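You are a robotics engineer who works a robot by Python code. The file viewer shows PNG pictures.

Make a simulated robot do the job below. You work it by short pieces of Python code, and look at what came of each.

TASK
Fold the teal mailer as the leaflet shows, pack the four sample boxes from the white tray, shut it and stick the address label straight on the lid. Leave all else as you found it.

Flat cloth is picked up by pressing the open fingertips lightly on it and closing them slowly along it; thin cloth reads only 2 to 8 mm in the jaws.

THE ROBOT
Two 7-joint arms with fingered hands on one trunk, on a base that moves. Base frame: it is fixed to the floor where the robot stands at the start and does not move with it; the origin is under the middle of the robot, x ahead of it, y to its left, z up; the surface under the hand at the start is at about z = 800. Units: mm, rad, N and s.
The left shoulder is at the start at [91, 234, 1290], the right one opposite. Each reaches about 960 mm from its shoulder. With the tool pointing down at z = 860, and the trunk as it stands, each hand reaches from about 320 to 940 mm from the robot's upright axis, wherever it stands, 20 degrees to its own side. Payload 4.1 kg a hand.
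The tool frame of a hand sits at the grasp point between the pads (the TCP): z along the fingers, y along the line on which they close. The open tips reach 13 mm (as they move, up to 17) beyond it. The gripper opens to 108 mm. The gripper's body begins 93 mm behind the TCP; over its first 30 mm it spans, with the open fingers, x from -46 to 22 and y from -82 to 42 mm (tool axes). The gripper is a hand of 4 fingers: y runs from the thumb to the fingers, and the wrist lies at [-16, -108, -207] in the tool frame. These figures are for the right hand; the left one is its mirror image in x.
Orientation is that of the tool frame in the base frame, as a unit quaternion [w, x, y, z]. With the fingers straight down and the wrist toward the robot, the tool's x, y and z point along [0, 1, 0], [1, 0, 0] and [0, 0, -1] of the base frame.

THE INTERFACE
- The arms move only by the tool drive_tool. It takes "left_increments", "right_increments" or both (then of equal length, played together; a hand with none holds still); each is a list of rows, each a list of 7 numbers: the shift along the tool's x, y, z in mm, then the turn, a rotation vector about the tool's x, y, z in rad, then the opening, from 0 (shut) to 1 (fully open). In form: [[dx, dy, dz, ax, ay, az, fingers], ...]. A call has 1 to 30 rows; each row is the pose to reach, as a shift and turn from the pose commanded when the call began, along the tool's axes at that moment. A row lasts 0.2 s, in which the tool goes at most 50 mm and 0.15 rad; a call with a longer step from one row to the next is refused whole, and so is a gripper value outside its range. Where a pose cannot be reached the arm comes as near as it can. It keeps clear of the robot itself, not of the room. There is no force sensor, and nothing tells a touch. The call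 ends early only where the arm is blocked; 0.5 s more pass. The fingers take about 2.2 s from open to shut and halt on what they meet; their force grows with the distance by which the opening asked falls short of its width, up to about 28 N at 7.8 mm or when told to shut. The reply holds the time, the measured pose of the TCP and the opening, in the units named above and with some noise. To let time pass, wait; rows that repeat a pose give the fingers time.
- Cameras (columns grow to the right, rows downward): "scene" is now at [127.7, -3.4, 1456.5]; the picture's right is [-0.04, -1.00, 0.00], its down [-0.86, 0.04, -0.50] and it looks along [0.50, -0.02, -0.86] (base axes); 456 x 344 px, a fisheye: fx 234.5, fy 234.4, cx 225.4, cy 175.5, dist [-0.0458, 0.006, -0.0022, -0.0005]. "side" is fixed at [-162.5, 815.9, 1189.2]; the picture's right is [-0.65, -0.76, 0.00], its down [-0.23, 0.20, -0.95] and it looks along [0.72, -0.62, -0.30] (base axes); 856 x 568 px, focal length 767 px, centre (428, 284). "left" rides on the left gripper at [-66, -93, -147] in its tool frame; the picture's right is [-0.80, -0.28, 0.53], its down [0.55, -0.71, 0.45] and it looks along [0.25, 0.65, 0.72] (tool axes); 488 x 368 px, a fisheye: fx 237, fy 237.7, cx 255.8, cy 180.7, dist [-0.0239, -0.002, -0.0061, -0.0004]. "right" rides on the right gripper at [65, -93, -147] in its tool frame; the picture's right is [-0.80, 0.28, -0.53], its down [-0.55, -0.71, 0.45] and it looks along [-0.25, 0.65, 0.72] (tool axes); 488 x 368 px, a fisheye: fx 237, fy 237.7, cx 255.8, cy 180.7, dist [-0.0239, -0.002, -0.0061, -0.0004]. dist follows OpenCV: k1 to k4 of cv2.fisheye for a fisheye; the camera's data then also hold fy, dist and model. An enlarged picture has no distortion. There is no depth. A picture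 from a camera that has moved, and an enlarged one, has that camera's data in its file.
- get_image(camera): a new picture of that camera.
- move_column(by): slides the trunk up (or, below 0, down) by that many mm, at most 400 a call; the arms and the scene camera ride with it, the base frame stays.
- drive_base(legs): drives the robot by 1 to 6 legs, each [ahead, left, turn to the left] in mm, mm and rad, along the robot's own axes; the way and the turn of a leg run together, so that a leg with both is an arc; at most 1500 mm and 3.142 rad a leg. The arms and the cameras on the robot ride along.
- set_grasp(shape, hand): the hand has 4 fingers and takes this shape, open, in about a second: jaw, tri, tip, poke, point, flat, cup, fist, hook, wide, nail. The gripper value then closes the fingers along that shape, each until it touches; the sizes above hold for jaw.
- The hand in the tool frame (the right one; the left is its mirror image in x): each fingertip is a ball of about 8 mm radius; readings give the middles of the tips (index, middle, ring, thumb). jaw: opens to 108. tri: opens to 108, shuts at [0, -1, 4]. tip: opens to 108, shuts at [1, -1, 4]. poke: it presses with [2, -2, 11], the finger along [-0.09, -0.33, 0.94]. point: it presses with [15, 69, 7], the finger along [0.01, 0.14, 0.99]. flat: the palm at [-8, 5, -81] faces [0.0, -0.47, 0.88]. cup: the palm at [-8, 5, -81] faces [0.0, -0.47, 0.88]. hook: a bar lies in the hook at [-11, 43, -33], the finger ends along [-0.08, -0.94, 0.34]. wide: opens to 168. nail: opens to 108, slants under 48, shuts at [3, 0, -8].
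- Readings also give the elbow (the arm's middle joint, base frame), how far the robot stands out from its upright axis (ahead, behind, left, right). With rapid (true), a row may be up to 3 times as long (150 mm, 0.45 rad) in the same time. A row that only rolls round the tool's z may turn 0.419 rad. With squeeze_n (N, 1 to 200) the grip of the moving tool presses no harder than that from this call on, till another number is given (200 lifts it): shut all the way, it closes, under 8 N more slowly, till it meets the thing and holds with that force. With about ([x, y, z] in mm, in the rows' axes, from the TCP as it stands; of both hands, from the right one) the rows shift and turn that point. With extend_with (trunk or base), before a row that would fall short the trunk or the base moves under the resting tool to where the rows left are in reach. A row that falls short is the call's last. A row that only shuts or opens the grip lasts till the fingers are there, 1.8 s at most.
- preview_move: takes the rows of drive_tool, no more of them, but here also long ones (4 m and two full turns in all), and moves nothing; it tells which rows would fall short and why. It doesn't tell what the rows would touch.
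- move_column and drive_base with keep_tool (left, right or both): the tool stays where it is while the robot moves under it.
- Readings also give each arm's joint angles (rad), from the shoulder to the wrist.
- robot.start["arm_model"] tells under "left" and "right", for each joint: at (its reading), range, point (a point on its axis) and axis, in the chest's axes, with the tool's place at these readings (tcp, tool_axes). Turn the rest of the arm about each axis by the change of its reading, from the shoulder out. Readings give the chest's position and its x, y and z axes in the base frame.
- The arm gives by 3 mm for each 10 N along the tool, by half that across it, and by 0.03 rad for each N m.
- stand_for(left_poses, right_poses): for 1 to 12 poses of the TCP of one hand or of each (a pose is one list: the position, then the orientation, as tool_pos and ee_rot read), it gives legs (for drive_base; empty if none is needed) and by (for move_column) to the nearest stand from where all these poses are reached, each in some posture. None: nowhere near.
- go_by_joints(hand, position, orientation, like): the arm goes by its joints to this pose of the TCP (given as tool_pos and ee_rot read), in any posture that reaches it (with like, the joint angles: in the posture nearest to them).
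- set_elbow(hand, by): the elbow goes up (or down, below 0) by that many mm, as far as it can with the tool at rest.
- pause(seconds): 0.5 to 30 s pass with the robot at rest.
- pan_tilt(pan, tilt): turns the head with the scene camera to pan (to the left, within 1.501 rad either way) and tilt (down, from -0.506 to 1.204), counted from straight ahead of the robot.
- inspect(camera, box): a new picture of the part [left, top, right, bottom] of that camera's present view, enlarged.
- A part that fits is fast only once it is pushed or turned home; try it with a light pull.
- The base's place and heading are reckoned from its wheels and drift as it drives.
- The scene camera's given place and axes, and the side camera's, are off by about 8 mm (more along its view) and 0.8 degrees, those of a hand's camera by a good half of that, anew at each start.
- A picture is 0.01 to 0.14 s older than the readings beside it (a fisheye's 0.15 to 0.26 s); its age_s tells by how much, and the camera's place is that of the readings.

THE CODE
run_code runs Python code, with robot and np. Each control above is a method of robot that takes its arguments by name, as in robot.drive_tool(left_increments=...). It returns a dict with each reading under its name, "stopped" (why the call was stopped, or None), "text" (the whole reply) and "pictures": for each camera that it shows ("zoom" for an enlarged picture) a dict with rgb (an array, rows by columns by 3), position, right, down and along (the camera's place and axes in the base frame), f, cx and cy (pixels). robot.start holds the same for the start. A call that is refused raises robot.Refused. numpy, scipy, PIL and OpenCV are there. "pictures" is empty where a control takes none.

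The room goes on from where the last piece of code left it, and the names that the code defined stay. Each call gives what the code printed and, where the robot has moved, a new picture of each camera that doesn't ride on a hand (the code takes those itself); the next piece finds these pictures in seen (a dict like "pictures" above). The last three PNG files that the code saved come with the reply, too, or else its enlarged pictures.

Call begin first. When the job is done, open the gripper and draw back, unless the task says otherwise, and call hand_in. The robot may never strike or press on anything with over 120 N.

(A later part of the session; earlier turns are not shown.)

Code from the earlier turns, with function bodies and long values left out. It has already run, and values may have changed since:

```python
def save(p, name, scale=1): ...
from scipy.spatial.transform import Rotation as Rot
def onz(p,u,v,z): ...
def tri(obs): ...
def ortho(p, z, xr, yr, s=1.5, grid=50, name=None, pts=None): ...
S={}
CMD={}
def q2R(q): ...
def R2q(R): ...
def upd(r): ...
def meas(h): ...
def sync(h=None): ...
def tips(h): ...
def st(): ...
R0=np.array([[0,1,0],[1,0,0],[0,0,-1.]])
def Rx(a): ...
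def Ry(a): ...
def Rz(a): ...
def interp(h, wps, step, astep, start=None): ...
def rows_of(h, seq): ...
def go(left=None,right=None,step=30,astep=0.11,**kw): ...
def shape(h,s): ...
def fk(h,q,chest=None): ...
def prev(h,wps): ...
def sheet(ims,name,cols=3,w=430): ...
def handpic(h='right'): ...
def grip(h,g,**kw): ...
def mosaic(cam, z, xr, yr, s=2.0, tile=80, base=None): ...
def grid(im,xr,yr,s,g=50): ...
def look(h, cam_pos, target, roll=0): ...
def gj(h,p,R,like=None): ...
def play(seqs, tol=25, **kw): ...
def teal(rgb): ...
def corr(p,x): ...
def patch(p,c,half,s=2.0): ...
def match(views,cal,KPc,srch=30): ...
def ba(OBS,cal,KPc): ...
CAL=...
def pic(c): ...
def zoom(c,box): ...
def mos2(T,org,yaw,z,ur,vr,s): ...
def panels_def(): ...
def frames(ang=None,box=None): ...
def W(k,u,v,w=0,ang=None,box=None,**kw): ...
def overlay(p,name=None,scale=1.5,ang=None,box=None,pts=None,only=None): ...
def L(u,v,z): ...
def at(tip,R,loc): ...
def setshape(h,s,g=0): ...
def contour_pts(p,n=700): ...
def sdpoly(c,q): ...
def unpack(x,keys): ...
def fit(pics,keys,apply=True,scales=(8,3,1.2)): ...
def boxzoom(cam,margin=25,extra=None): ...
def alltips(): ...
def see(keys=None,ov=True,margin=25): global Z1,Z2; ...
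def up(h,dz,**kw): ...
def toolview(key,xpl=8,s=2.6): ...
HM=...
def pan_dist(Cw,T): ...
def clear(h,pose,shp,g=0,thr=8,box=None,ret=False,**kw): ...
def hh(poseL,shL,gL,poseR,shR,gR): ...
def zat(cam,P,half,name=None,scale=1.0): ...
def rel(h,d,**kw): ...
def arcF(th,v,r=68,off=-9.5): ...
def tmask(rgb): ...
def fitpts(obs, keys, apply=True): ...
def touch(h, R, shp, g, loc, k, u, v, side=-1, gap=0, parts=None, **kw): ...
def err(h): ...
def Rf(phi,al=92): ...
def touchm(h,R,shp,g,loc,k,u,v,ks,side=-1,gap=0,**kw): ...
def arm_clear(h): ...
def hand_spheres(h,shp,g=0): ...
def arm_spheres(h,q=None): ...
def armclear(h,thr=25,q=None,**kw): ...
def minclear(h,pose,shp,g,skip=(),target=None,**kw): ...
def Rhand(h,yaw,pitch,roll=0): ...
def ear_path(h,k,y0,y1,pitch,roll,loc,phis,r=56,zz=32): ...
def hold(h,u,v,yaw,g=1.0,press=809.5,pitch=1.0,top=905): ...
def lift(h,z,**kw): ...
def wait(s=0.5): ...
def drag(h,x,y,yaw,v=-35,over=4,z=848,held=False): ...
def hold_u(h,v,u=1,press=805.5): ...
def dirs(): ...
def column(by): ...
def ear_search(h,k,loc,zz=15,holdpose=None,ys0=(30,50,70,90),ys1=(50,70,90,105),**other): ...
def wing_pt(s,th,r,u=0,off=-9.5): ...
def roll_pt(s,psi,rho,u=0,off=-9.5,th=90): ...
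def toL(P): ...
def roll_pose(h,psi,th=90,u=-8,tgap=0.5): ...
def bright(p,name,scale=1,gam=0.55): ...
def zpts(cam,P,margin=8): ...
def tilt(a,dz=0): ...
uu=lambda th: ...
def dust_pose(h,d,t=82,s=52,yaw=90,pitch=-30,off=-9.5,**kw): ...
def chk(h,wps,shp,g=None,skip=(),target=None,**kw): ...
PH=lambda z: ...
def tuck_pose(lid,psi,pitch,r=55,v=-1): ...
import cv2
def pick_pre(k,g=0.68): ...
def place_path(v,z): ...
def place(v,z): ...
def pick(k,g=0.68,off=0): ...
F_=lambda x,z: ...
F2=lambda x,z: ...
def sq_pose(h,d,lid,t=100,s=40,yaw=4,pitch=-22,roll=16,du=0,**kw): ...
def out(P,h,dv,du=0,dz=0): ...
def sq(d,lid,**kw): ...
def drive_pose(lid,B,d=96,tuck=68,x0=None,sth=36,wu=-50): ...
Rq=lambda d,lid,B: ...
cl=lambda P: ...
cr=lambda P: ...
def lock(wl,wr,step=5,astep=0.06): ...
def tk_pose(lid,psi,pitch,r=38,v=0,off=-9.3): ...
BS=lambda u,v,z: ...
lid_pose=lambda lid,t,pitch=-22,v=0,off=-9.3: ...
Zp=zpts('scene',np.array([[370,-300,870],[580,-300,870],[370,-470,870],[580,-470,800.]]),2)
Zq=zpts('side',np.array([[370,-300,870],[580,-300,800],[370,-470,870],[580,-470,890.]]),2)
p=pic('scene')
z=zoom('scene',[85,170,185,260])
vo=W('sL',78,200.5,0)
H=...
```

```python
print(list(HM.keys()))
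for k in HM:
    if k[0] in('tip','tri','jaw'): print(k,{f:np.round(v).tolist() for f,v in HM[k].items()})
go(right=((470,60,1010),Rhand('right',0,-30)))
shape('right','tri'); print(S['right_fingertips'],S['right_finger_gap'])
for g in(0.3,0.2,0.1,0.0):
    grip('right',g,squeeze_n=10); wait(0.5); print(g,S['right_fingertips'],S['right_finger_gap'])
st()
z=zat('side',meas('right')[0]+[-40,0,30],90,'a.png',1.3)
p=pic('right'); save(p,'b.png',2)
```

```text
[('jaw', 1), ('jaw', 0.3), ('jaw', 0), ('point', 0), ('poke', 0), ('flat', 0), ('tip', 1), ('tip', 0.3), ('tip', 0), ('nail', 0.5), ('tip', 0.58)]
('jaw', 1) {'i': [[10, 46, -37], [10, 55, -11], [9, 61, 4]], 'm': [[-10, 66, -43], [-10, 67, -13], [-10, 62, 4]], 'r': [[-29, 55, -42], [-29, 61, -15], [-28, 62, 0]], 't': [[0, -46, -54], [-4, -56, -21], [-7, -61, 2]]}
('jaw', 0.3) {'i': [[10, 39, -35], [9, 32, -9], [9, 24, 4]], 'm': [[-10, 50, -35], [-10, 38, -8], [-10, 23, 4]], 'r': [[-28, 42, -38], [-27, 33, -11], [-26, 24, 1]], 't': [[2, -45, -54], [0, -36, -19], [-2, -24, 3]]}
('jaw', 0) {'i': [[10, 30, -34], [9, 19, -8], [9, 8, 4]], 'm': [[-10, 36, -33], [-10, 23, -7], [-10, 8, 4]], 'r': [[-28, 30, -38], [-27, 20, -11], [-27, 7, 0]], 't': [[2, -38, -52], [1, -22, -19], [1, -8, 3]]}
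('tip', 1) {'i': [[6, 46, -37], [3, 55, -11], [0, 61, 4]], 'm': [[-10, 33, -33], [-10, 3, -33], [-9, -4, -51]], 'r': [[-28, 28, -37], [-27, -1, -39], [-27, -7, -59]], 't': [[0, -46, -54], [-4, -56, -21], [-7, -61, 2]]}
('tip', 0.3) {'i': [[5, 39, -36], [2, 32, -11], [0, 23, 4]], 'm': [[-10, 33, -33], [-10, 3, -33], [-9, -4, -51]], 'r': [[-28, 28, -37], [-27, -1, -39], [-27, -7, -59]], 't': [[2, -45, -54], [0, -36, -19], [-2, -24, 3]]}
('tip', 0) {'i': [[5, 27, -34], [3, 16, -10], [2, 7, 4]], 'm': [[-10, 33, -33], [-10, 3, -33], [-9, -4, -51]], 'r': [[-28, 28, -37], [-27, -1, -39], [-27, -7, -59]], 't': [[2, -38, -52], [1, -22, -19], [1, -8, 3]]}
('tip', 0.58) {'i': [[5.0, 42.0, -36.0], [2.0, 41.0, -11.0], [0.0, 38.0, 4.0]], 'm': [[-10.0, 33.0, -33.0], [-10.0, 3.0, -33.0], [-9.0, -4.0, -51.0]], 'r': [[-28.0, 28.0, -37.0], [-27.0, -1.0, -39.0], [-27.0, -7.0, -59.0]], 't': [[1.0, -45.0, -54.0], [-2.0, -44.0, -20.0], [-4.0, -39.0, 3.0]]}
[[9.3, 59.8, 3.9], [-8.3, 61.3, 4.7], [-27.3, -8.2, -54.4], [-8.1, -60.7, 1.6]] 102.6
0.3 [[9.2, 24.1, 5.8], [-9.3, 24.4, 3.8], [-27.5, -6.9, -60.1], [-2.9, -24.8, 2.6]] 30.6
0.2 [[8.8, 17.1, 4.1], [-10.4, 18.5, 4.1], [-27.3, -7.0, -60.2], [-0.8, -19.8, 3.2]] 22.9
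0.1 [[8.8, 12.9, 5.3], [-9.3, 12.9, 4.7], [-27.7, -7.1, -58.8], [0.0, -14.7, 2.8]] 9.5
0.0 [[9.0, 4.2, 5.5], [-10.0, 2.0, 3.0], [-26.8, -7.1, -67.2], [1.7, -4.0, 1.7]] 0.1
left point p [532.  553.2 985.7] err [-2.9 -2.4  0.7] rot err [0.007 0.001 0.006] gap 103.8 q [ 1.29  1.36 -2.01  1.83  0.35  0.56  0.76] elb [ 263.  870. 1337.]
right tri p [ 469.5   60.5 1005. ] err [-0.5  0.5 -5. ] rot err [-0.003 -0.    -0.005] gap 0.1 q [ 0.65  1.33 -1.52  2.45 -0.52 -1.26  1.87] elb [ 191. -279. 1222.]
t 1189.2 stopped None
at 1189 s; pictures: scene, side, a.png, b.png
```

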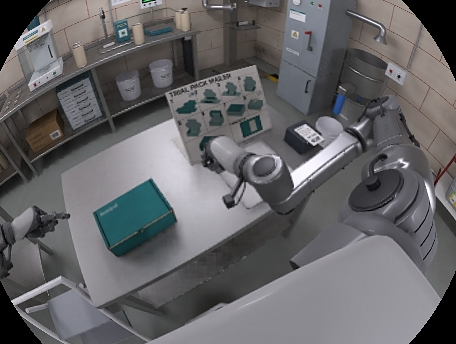

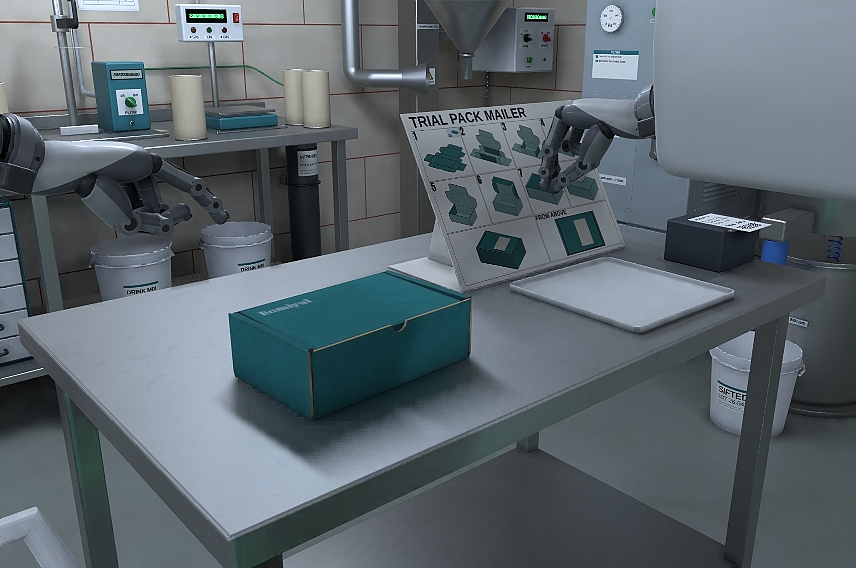

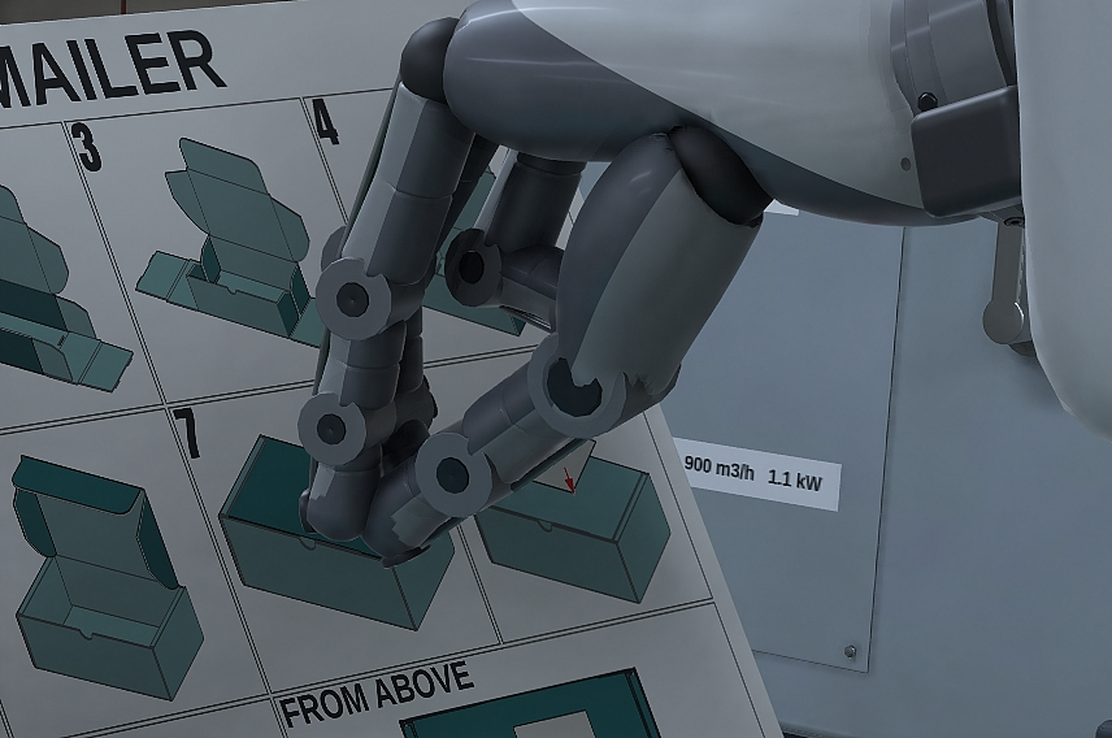

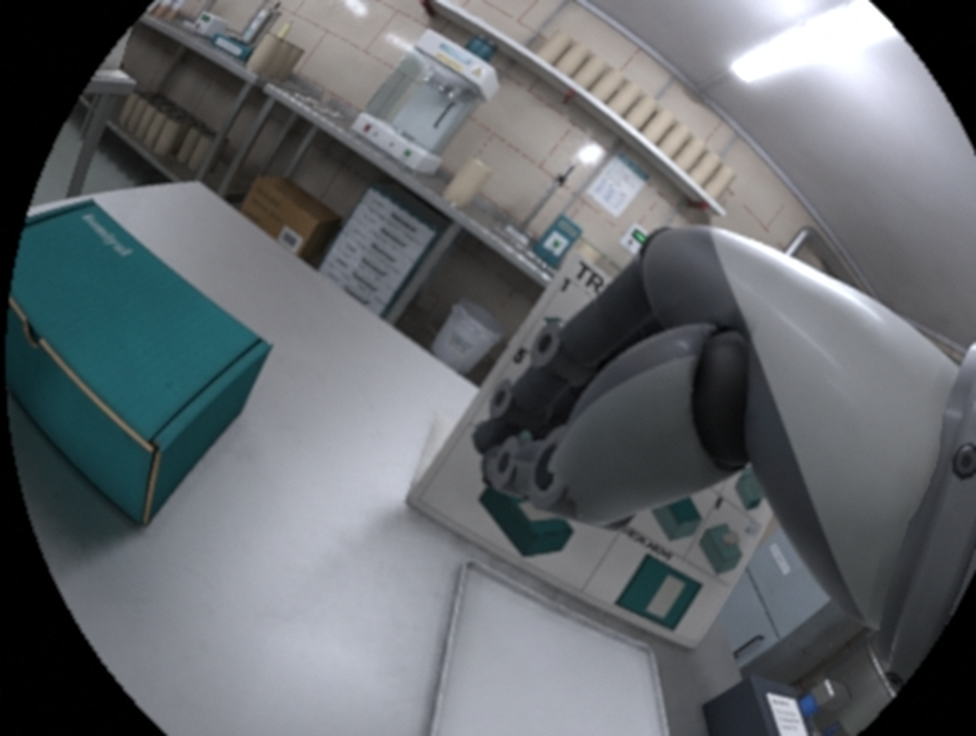

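```python
for g in (0,0.3):
    d=dict(HM[('jaw',g)]); d['r']=HM[('tip',g)]['r']; HM[('tri',g)]=d
Rp=Ry(-85)@R0
w=[((400,-150,1010),Ry(-50)@R0,0.25),((370,-426,980),Ry(-70)@R0,0.25),((360,-426,890),Rp,0.25)]
print(chk('right',w,'tri'))
r=prev('right',[(a,b) for a,b,c in w]+[((428,-426,874),Rp)])
go(right=w[:2],step=25); st(); print(armclear('right',60))
go(right=w[2],step=20); wait(0.5); st(); print(armclear('right',60))
z=zat('side',(430,-426,860),70,'a.png',1.3)
z2=zat('scene',(430,-426,874),36,'b.png',2.2)
p=pic('right'); save(p,'c.png',2)
```

```text
((46.3, 'table', 't1'), 74, 75)
right hand would fall short: row 4 (row 4: the arm is stretched; short by 32.0 mm and 0.0 rad; the last pose is in reach with the trunk moved by -150.0 mm; with extend_with the robot looks for a place from which the rows are in reach)
right fingertips at the last pose, as now bent (base frame): [[431.0, -416.0, 873.0], [428.0, -435.0, 870.0], [358.0, -451.0, 867.0], [427.0, -423.0, 864.0]]
left point p [532.6 552.9 986.4] err [-2.3 -2.7  1.4] rot err [ 0.008 -0.001  0.007] gap 103.8 q [ 1.29  1.36 -2.    1.83  0.33  0.56  0.78] elb [ 261.  870. 1334.]
right tri p [ 368.6 -425.2  973.4] err [-1.4  0.8 -6.6] rot err [ 0.002  0.006 -0.003] gap 26.8 q [-0.18  0.52  0.82  1.09 -0.64  1.09  1.19] elb [ -10. -138.  976.]
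t 1197.0 stopped None
{}
left point p [532.7 553.  986.3] err [-2.2 -2.6  1.3] rot err [0.007 0.001 0.006] gap 103.8 q [ 1.29  1.36 -2.    1.83  0.33  0.56  0.77] elb [ 260.  871. 1333.]
right tri p [ 359.1 -422.7  884.4] err [-0.9  3.3 -5.6] rot err [0.004 0.005 0.002] gap 26.8 q [ 0.11  0.66  0.58  0.18 -0.26  1.73  0.75] elb [ 108. -177. 1009.]
t 1199.5 stopped None
{}
at 1200 s; pictures: scene, side, a.png, b.png, c.png
```

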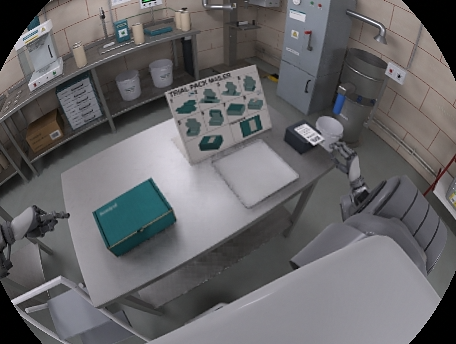

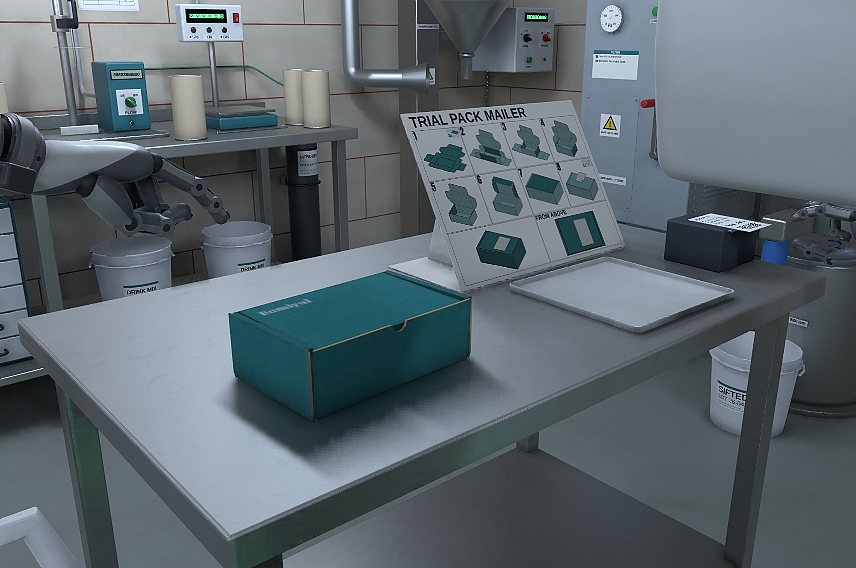

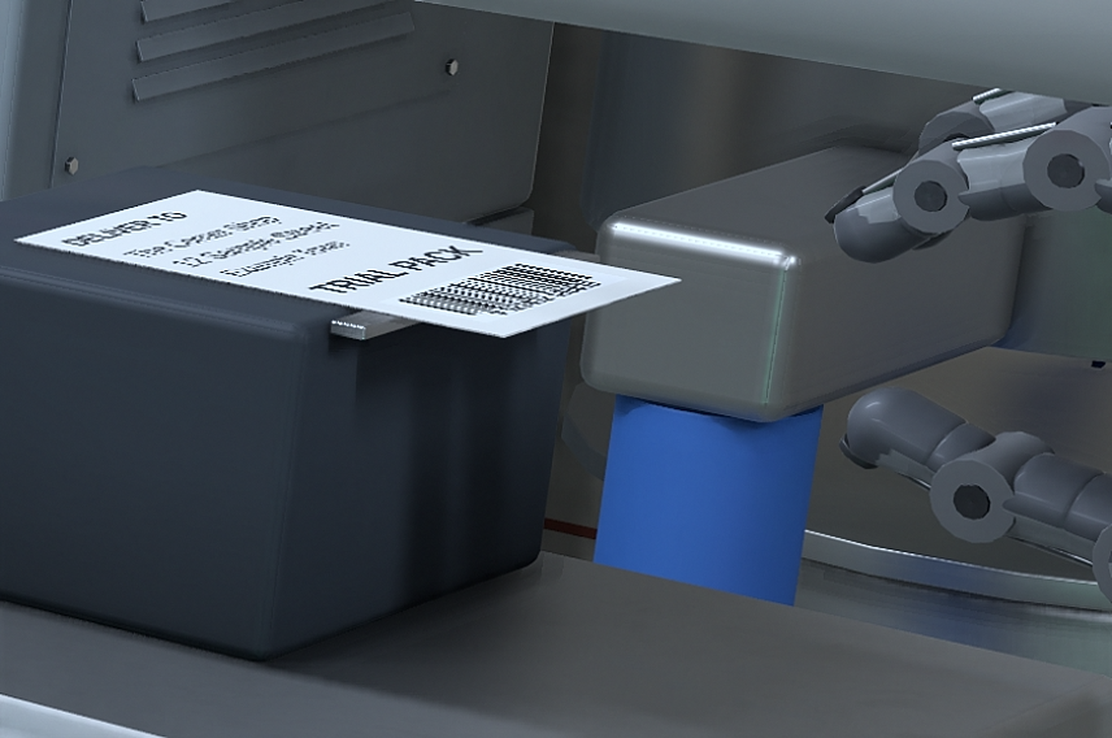

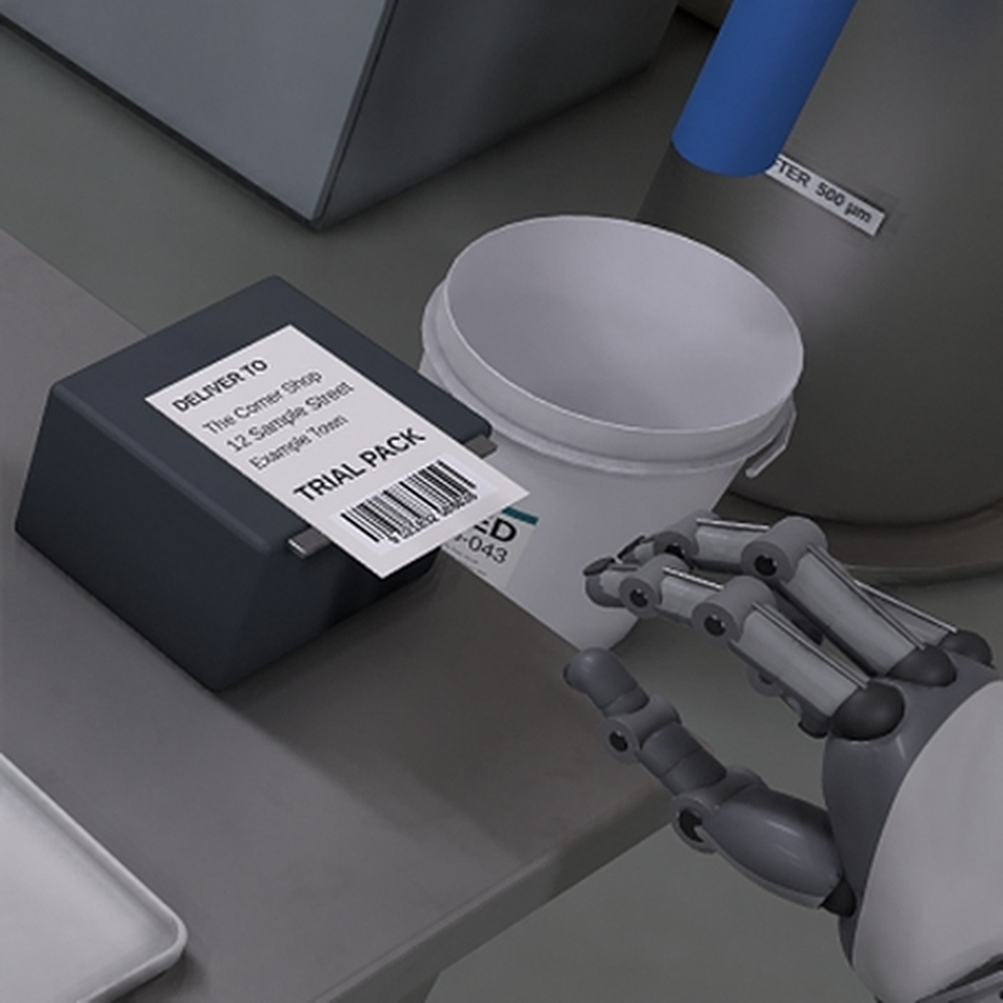

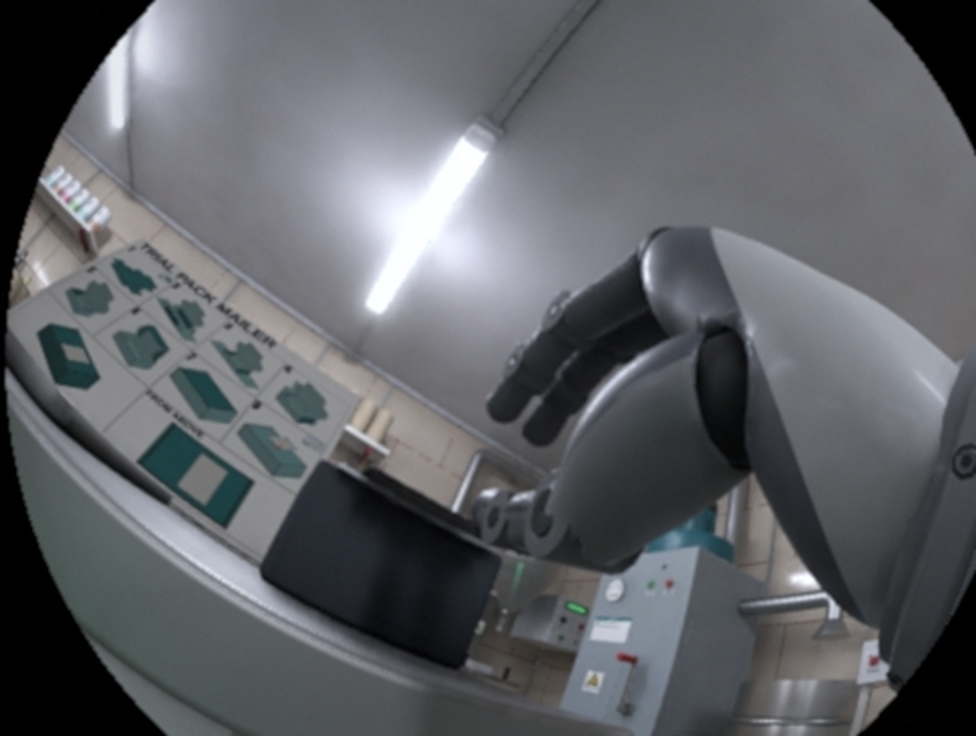

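```python
def t2(pa,sa,a,pb,sb,b):
    X,r=tri([(pa,a[0]/sa-.5,a[1]/sa-.5),(pb,b[0]/sb-.5,b[1]/sb-.5)]); return X.round(1),round(r[0],1)
for a,b in [((145,398),(14,240)),((290,325),(198,190)),((382,577),(502,337)),((528,494),(681,280)),((592,672),(882,420)),((605,585),(868,228))]:
    print(t2(z2,2.2,a,z,1.3,b))
print(tips('right').round(1))
go(right=((340,-426,930),Rp))
r=upd(robot.drive_base(legs=[[0,-200,0]],keep_tool='both')); print(r['stopped'],r['robot x, y, heading']); st()
print(armclear('right',60),armclear('left',60))
```

```text
(array([ 539.2, -388.7,  874.3]), 0.4)
(array([ 538.5, -464. ,  874.5]), 0.5)
(array([ 425.2, -388.4,  873.9]), 0.4)
(array([ 424.5, -463.1,  874.4]), 0.8)
(array([ 359.5, -422.5,  863.3]), 0.2)
(array([ 365.1, -413.9,  903.9]), 0.5)
[[ 365.3 -411.7  904.8]
 [ 364.2 -432.5  905.1]
 [ 299.3 -448.5  882.3]
 [ 359.8 -424.3  862.2]]
None [-29.7, 108.4, -0.005]
left point p [534.4 555.5 986.6] err [-0.5 -0.1  1.6] rot err [ 0.004 -0.     0.   ] gap 103.8 q [ 1.23  1.44 -2.12  1.34  0.26  1.13  0.78] elb [ 234.  690. 1333.]
right tri p [ 335.2 -420.5  926.8] err [-4.8  5.5 -3.2] rot err [ 0.002  0.001 -0.004] gap 27.1 q [-0.28  0.03  0.74  1.45 -0.56  1.18  0.91] elb [ -49. -156.  917.]
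t 1205.5 stopped None
{} {}
at 1206 s; pictures: scene, side
```

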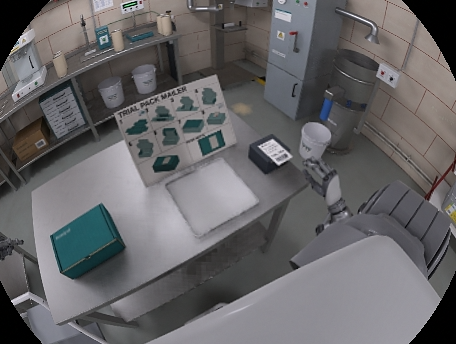

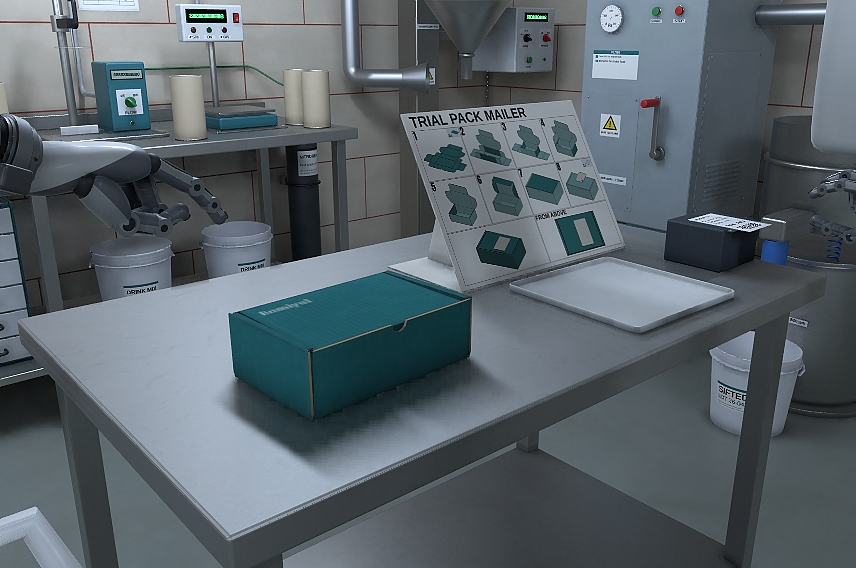

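```python
def goto(h,P,R,g=None,n=2,step=15):
    go(**{h:(np.array(P,float)-err(h),R,g)},step=step)
    for i in range(n):
        wait(0.5); e=meas(h)[0]-np.array(P,float)
        if np.linalg.norm(e)<1.3: break
        go(**{h:(CMD[h][0]-e,R,g)},step=step)
    print(h,'at',meas(h)[0].round(1),'off',(meas(h)[0]-P).round(1),'rot',np.degrees(Rot.from_matrix(meas(h)[1]@R.T).as_rotvec()).round(2))
print(chk('right',[((392,-426,876),Rp,0.25),((428,-426,874),Rp,0.25)],'tri'))
goto('right',(388,-426,875),Rp); st()
z=zat('side',(430,-426,860),60,'a.png',1.3)
z2=zat('scene',(440,-426,874),34,'b.png',2.2)
```

```text
((23.0, 'table', 't1'), 14, 15)
right at [ 387.2 -425.9  875.2] off [-0.8  0.1  0.2] rot [ 0.1   0.16 -0.35]
left point p [534.4 555.4 986.7] err [-0.5 -0.2  1.7] rot err [ 0.004 -0.     0.   ] gap 103.8 q [ 1.24  1.44 -2.12  1.34  0.26  1.13  0.78] elb [ 228.  690. 1332.]
right tri p [ 387.2 -425.9  875.2] err [-5.5  4.1 -3.8] rot err [ 0.002  0.003 -0.006] gap 27.1 q [-0.15  0.09  0.7   1.19 -0.53  1.25  0.78] elb [   2. -182.  913.]
t 1209.0 stopped None
at 1209 s; pictures: scene, side, a.png, b.png
```

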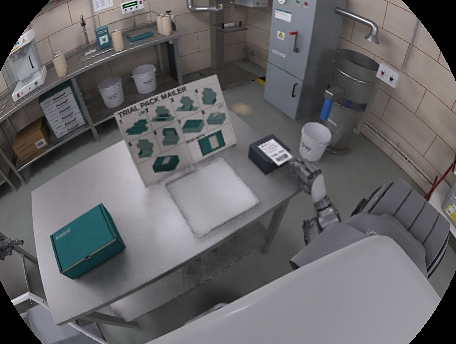

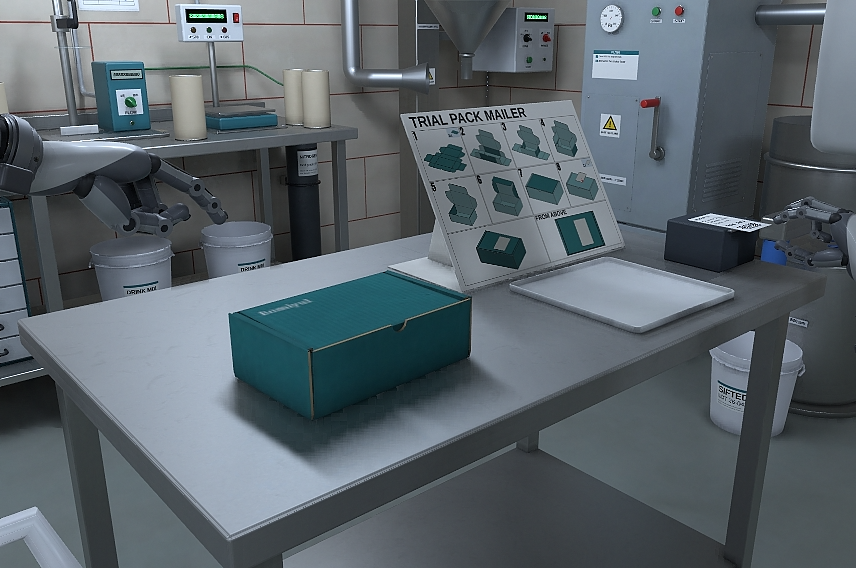

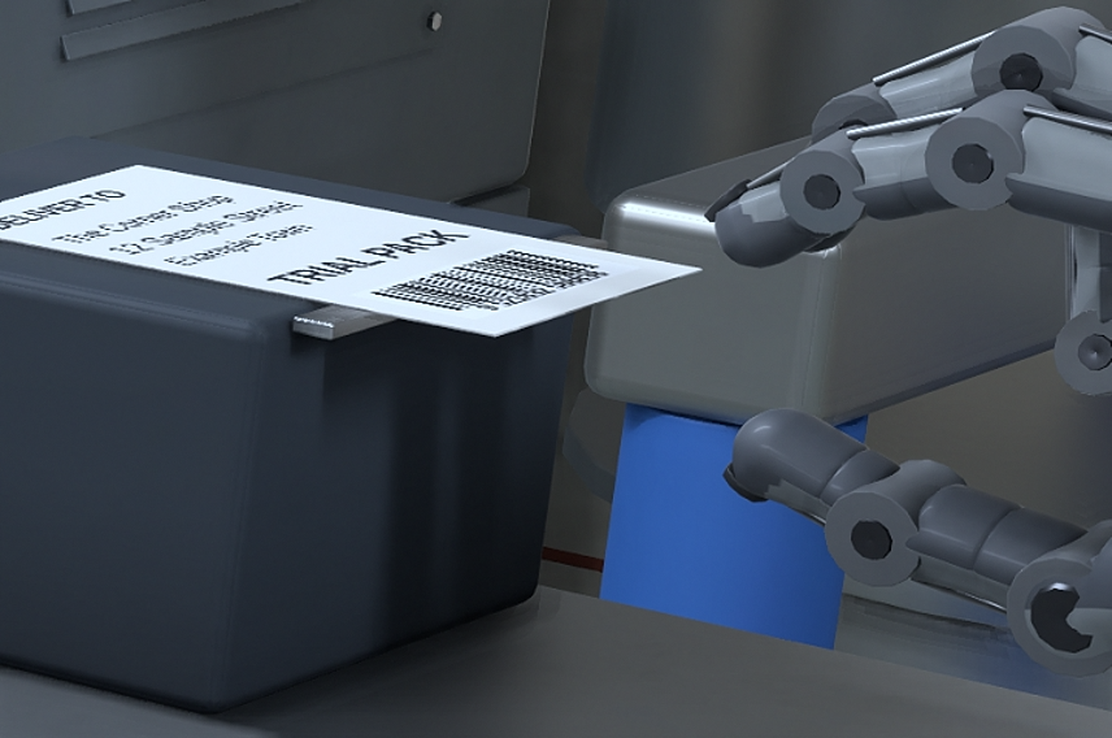

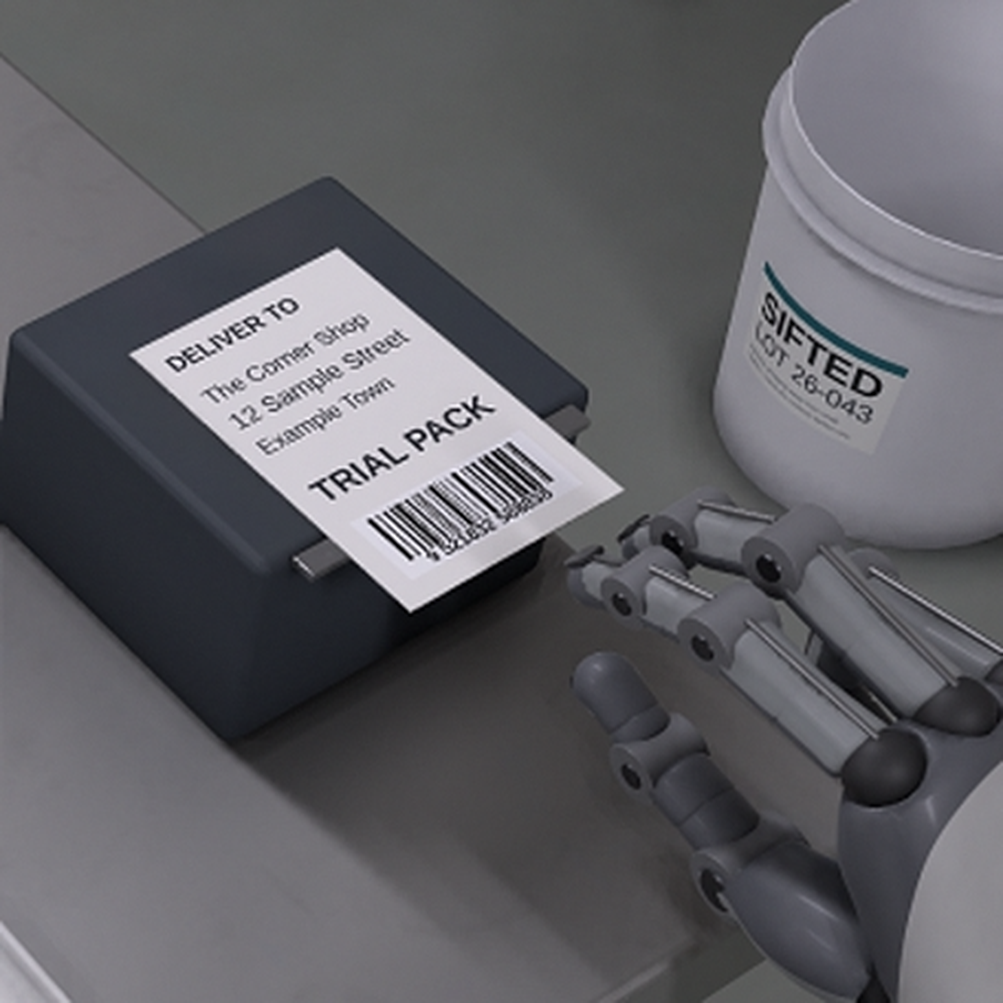

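```python
for a,b in [((337,248),(136,165)),((412,612),(496,336)),((625,489),(702,268)),((601,682),(775,449)),((592,582),(753,229))]:
    print(t2(z2,2.2,a,z,1.3,b))
print(tips('right').round(1))
for a in [(129,353),(337,248),(412,612),(625,489)]: print(onz(z2,a[0]/2.2-.5,a[1]/2.2-.5,874.3).round(1))
```

```text
(array([ 537.3, -461.7,  874.9]), 0.0)
(array([ 423. , -385.7,  874.7]), 0.0)
(array([ 423.1, -461.6,  875.1]), 0.0)
(array([ 388.5, -425.2,  854. ]), 0.0)
(array([ 393.5, -414.6,  895.1]), 0.2)
[[ 393.4 -414.9  895.5]
 [ 392.2 -435.7  895.9]
 [ 327.2 -451.2  873. ]
 [ 387.9 -427.6  853. ]]
[ 538.3 -386.4  874.3]
[ 537.8 -462.3  874.3]
[ 423.3 -386.   874.3]
[ 423.5 -462.3  874.3]
at 1209 s; pictures: none, as the robot has not moved
```

```python
grip('right',0.2)
goto('right',(430,-424.5,875.3),Rp,step=8); st(); print(tips('right').round(1))
z=zat('side',(450,-426,865),55,'a.png',1.3)
grip('right',0.1,squeeze_n=6); wait(0.5); print(tips('right').round(1))
grip('right',0.0,squeeze_n=6); wait(1.0); st(); print(S['right_fingertips'])
z=zat('side',(465,-426,865),60,'b.png',1.3)
z2=zat('scene',(450,-426,874),32,'c.png',2.2)
```

```text
right at [ 429.3 -424.   875.2] off [-0.7  0.5 -0.1] rot [ 0.16  0.1  -0.29]
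left point p [534.4 555.3 986.7] err [-0.5 -0.3  1.7] rot err [ 0.004 -0.     0.   ] gap 103.8 q [ 1.24  1.44 -2.12  1.34  0.26  1.13  0.78] elb [ 230.  692. 1334.]
right tri p [ 429.3 -424.   875.2] err [-5.7  5.4 -3.5] rot err [ 0.003  0.002 -0.005] gap 21.7 q [-0.08  0.11  0.68  1.13 -0.53  1.22  0.74] elb [  31. -186.  912.]
t 1213.5 stopped None
[[ 434.4 -415.2  892.2]
 [ 435.  -433.3  892.2]
 [ 369.3 -449.4  872.9]
 [ 430.7 -425.1  855.7]]
[[ 434.5 -415.6  888.1]
 [ 434.  -433.7  887.6]
 [ 369.2 -449.3  873. ]
 [ 431.1 -424.   860.4]]
left point p [534.5 555.5 986.6] err [-0.4 -0.1  1.6] rot err [ 0.004 -0.     0.   ] gap 103.8 q [ 1.24  1.44 -2.12  1.34  0.26  1.13  0.78] elb [ 232.  691. 1334.]
right tri p [ 430.2 -424.5  874. ] err [-4.8  4.9 -4.7] rot err [ 0.001  0.002 -0.005] gap 0.1 q [-0.08  0.11  0.68  1.13 -0.53  1.22  0.74] elb [  31. -186.  912.]
t 1217.4 stopped None
[[8.6, 8.5, 4.2], [-9.8, 6.9, 4.4], [-27.2, -6.7, -71.0], [0.9, -6.5, 2.8]]
at 1217 s; pictures: scene, side, a.png, b.png, c.png
```

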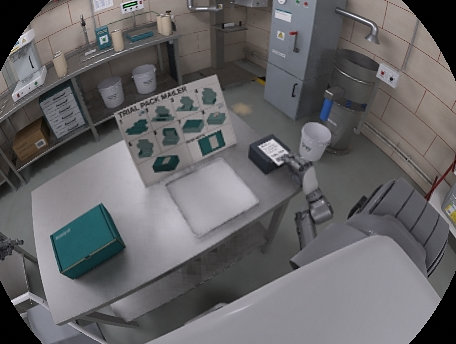

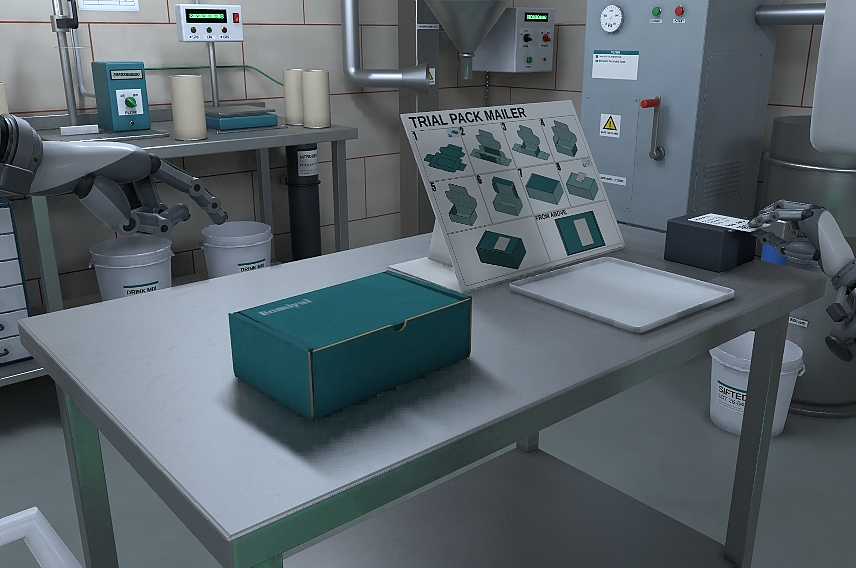

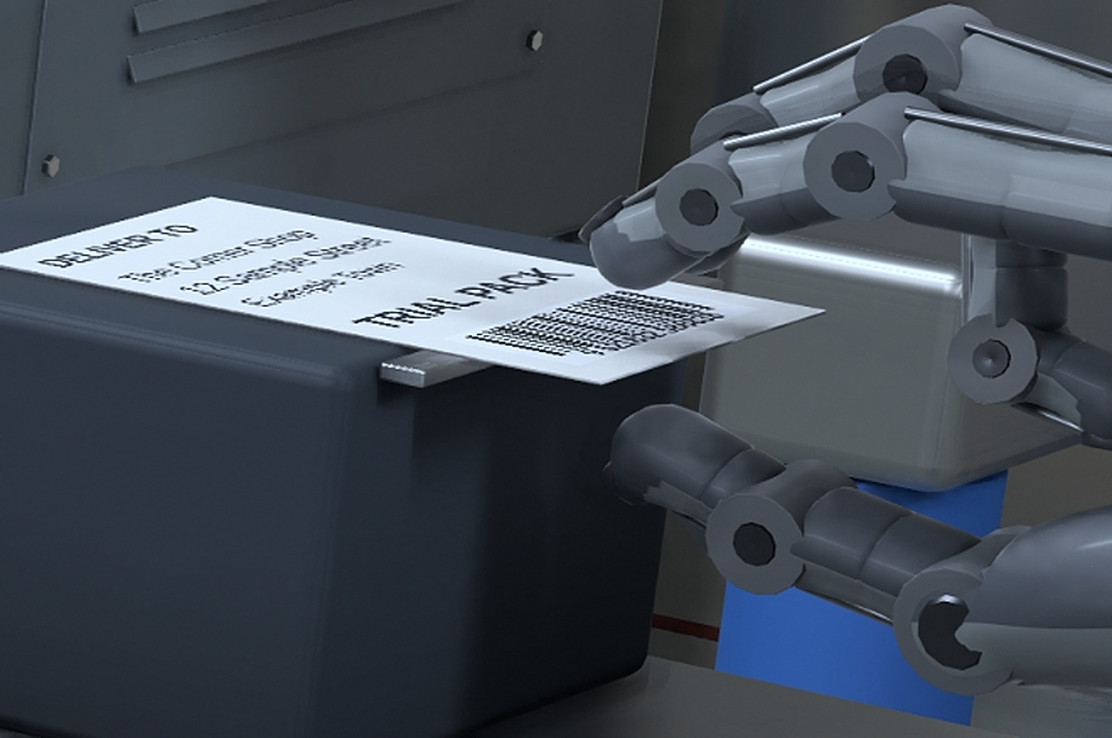

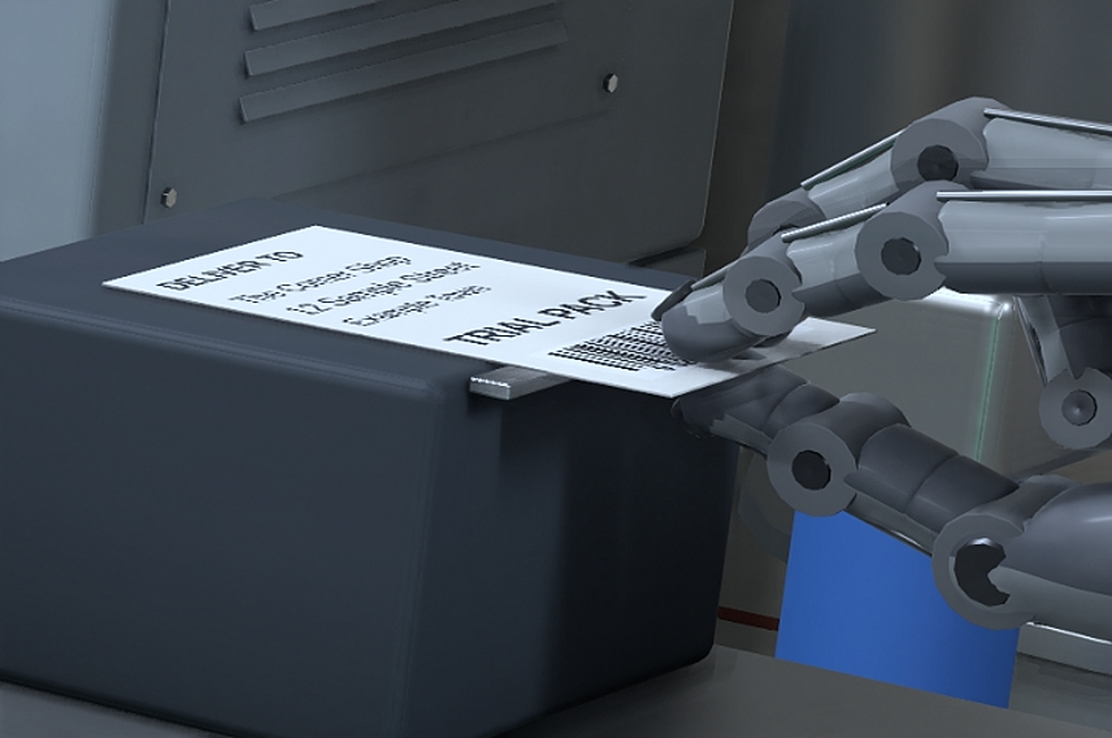

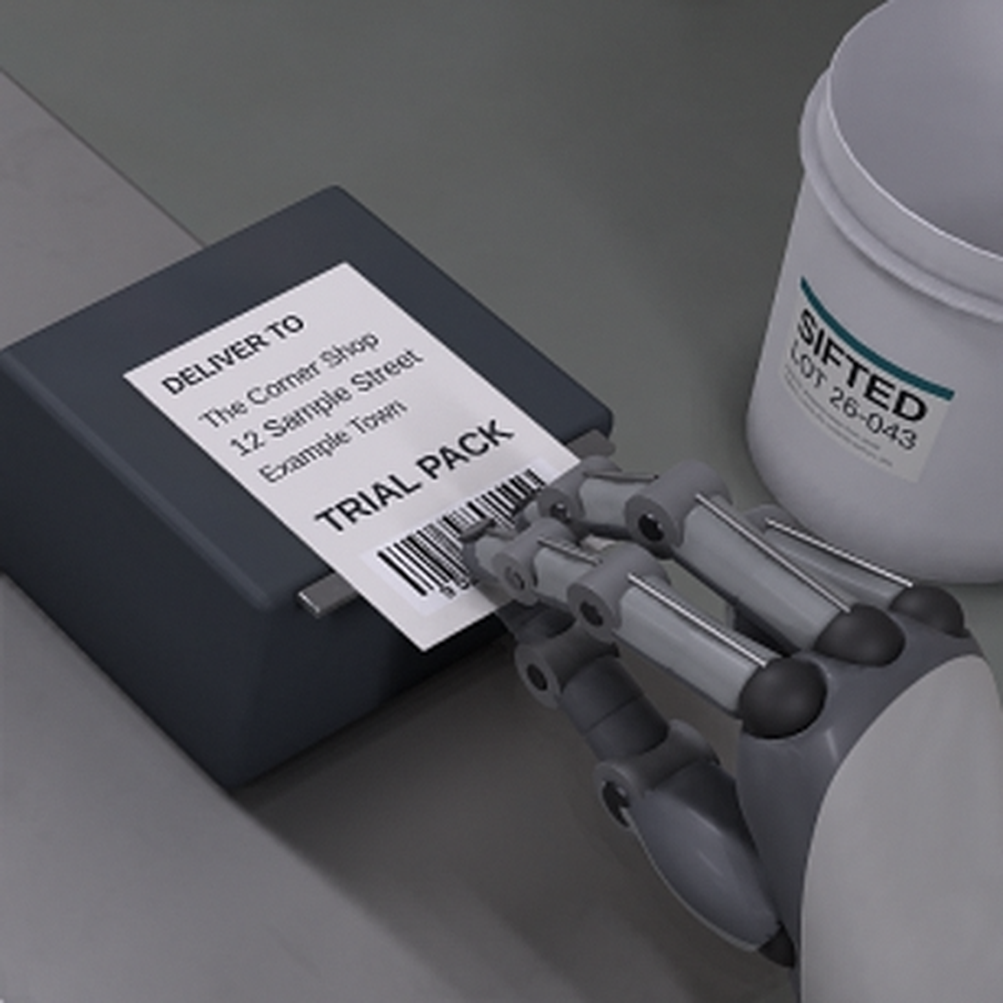

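```python
rel('right',(-8,0,8),step=2.5); wait(0.5); st(); print(S['right_fingertips'])
z=zat('side',(465,-426,865),60,'b.png',1.3)
z2=zat('scene',(450,-426,874),32,'c.png',2.2)
```

```text
left point p [534.4 555.3 986.7] err [-0.5 -0.3  1.7] rot err [ 0.004 -0.     0.   ] gap 103.8 q [ 1.24  1.44 -2.12  1.34  0.26  1.13  0.78] elb [ 232.  691. 1334.]
right tri p [ 422.1 -424.8  882.2] err [-4.9  4.6 -4.5] rot err [ 0.002  0.005 -0.004] gap 0.1 q [-0.1   0.1   0.68  1.18 -0.53  1.2   0.76] elb [  23. -187.  912.]
t 1219.4 stopped None
[[9.0, 6.8, 4.1], [-9.8, 6.9, 4.4], [-26.9, -4.0, -70.8], [0.9, -6.5, 2.8]]
at 1219 s; pictures: scene, side, b.png, c.png
```

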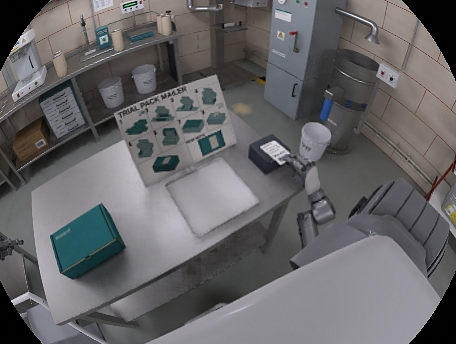

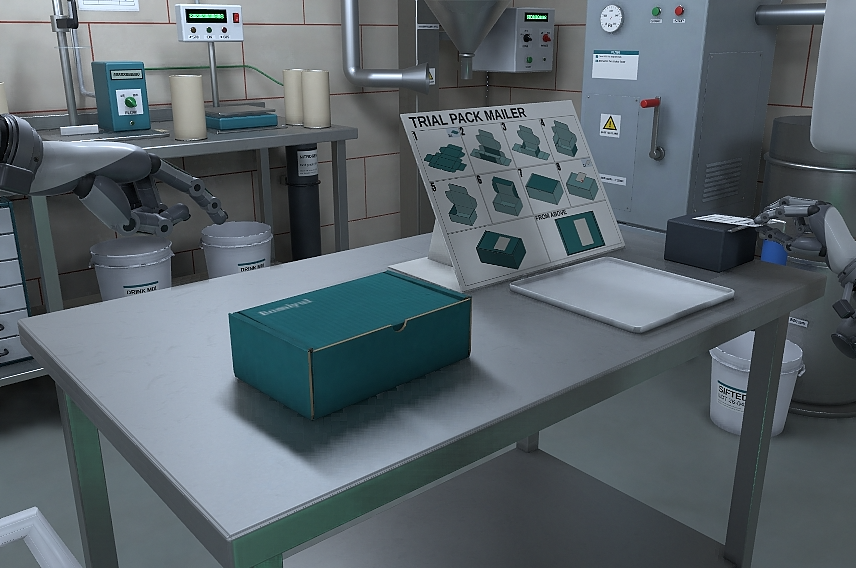

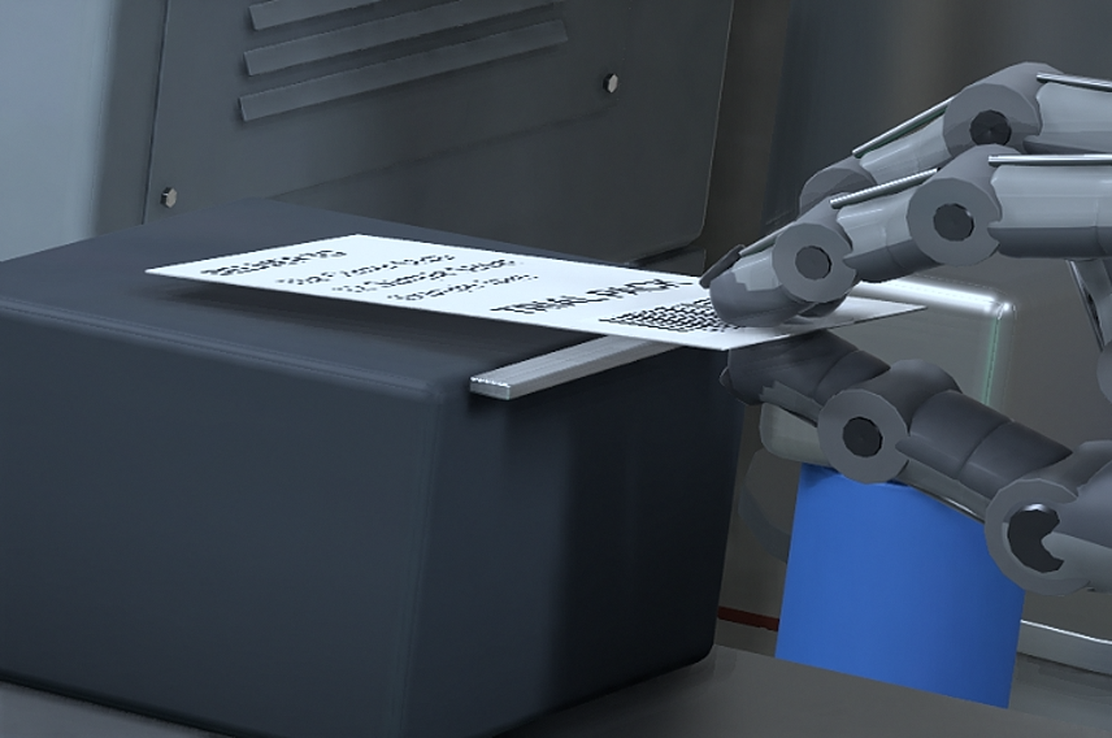

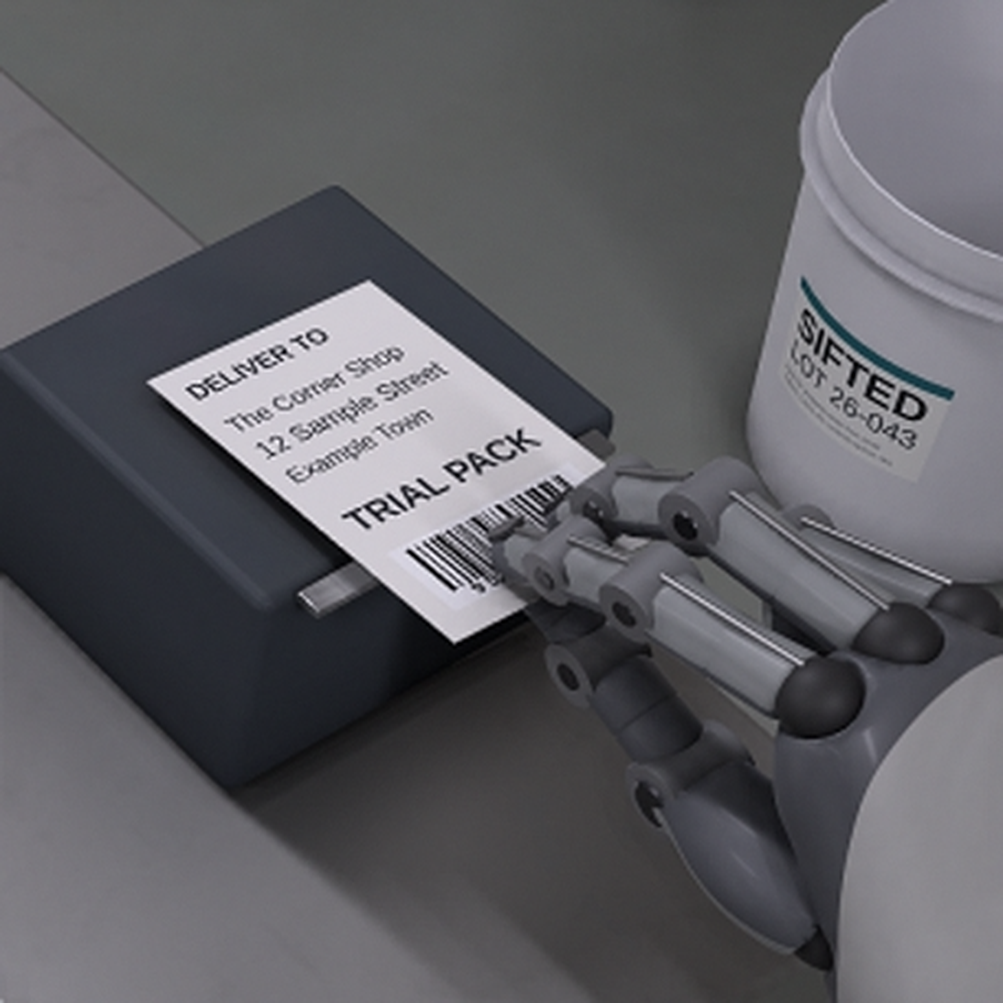

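```python
rel('right',(-3,0,25),step=4); rel('right',(0,0,35),step=8); wait(0.5); st(); print(S['right_fingertips'])
P=meas('right')[0]
z=zat('side',P+[35,0,-15],60,'b.png',1.3)
z2=zat('scene',P+[30,0,-10],34,'c.png',2.2)
```

```text
left point p [534.4 555.4 986.7] err [-0.5 -0.2  1.7] rot err [ 0.004 -0.     0.   ] gap 103.8 q [ 1.24  1.44 -2.12  1.34  0.26  1.13  0.78] elb [ 231.  691. 1334.]
right tri p [ 419.6 -424.3  943.1] err [-4.4  5.1 -3.6] rot err [ 0.002  0.005 -0.004] gap 0.1 q [-0.14  0.08  0.7   1.41 -0.58  1.06  0.89] elb [   5. -174.  908.]
t 1223.3 stopped None
[[9.0, 6.8, 4.1], [-9.0, 7.5, 4.0], [-26.9, -4.0, -70.8], [1.4, -6.4, 3.9]]
at 1223 s; pictures: scene, side, b.png, c.png
```

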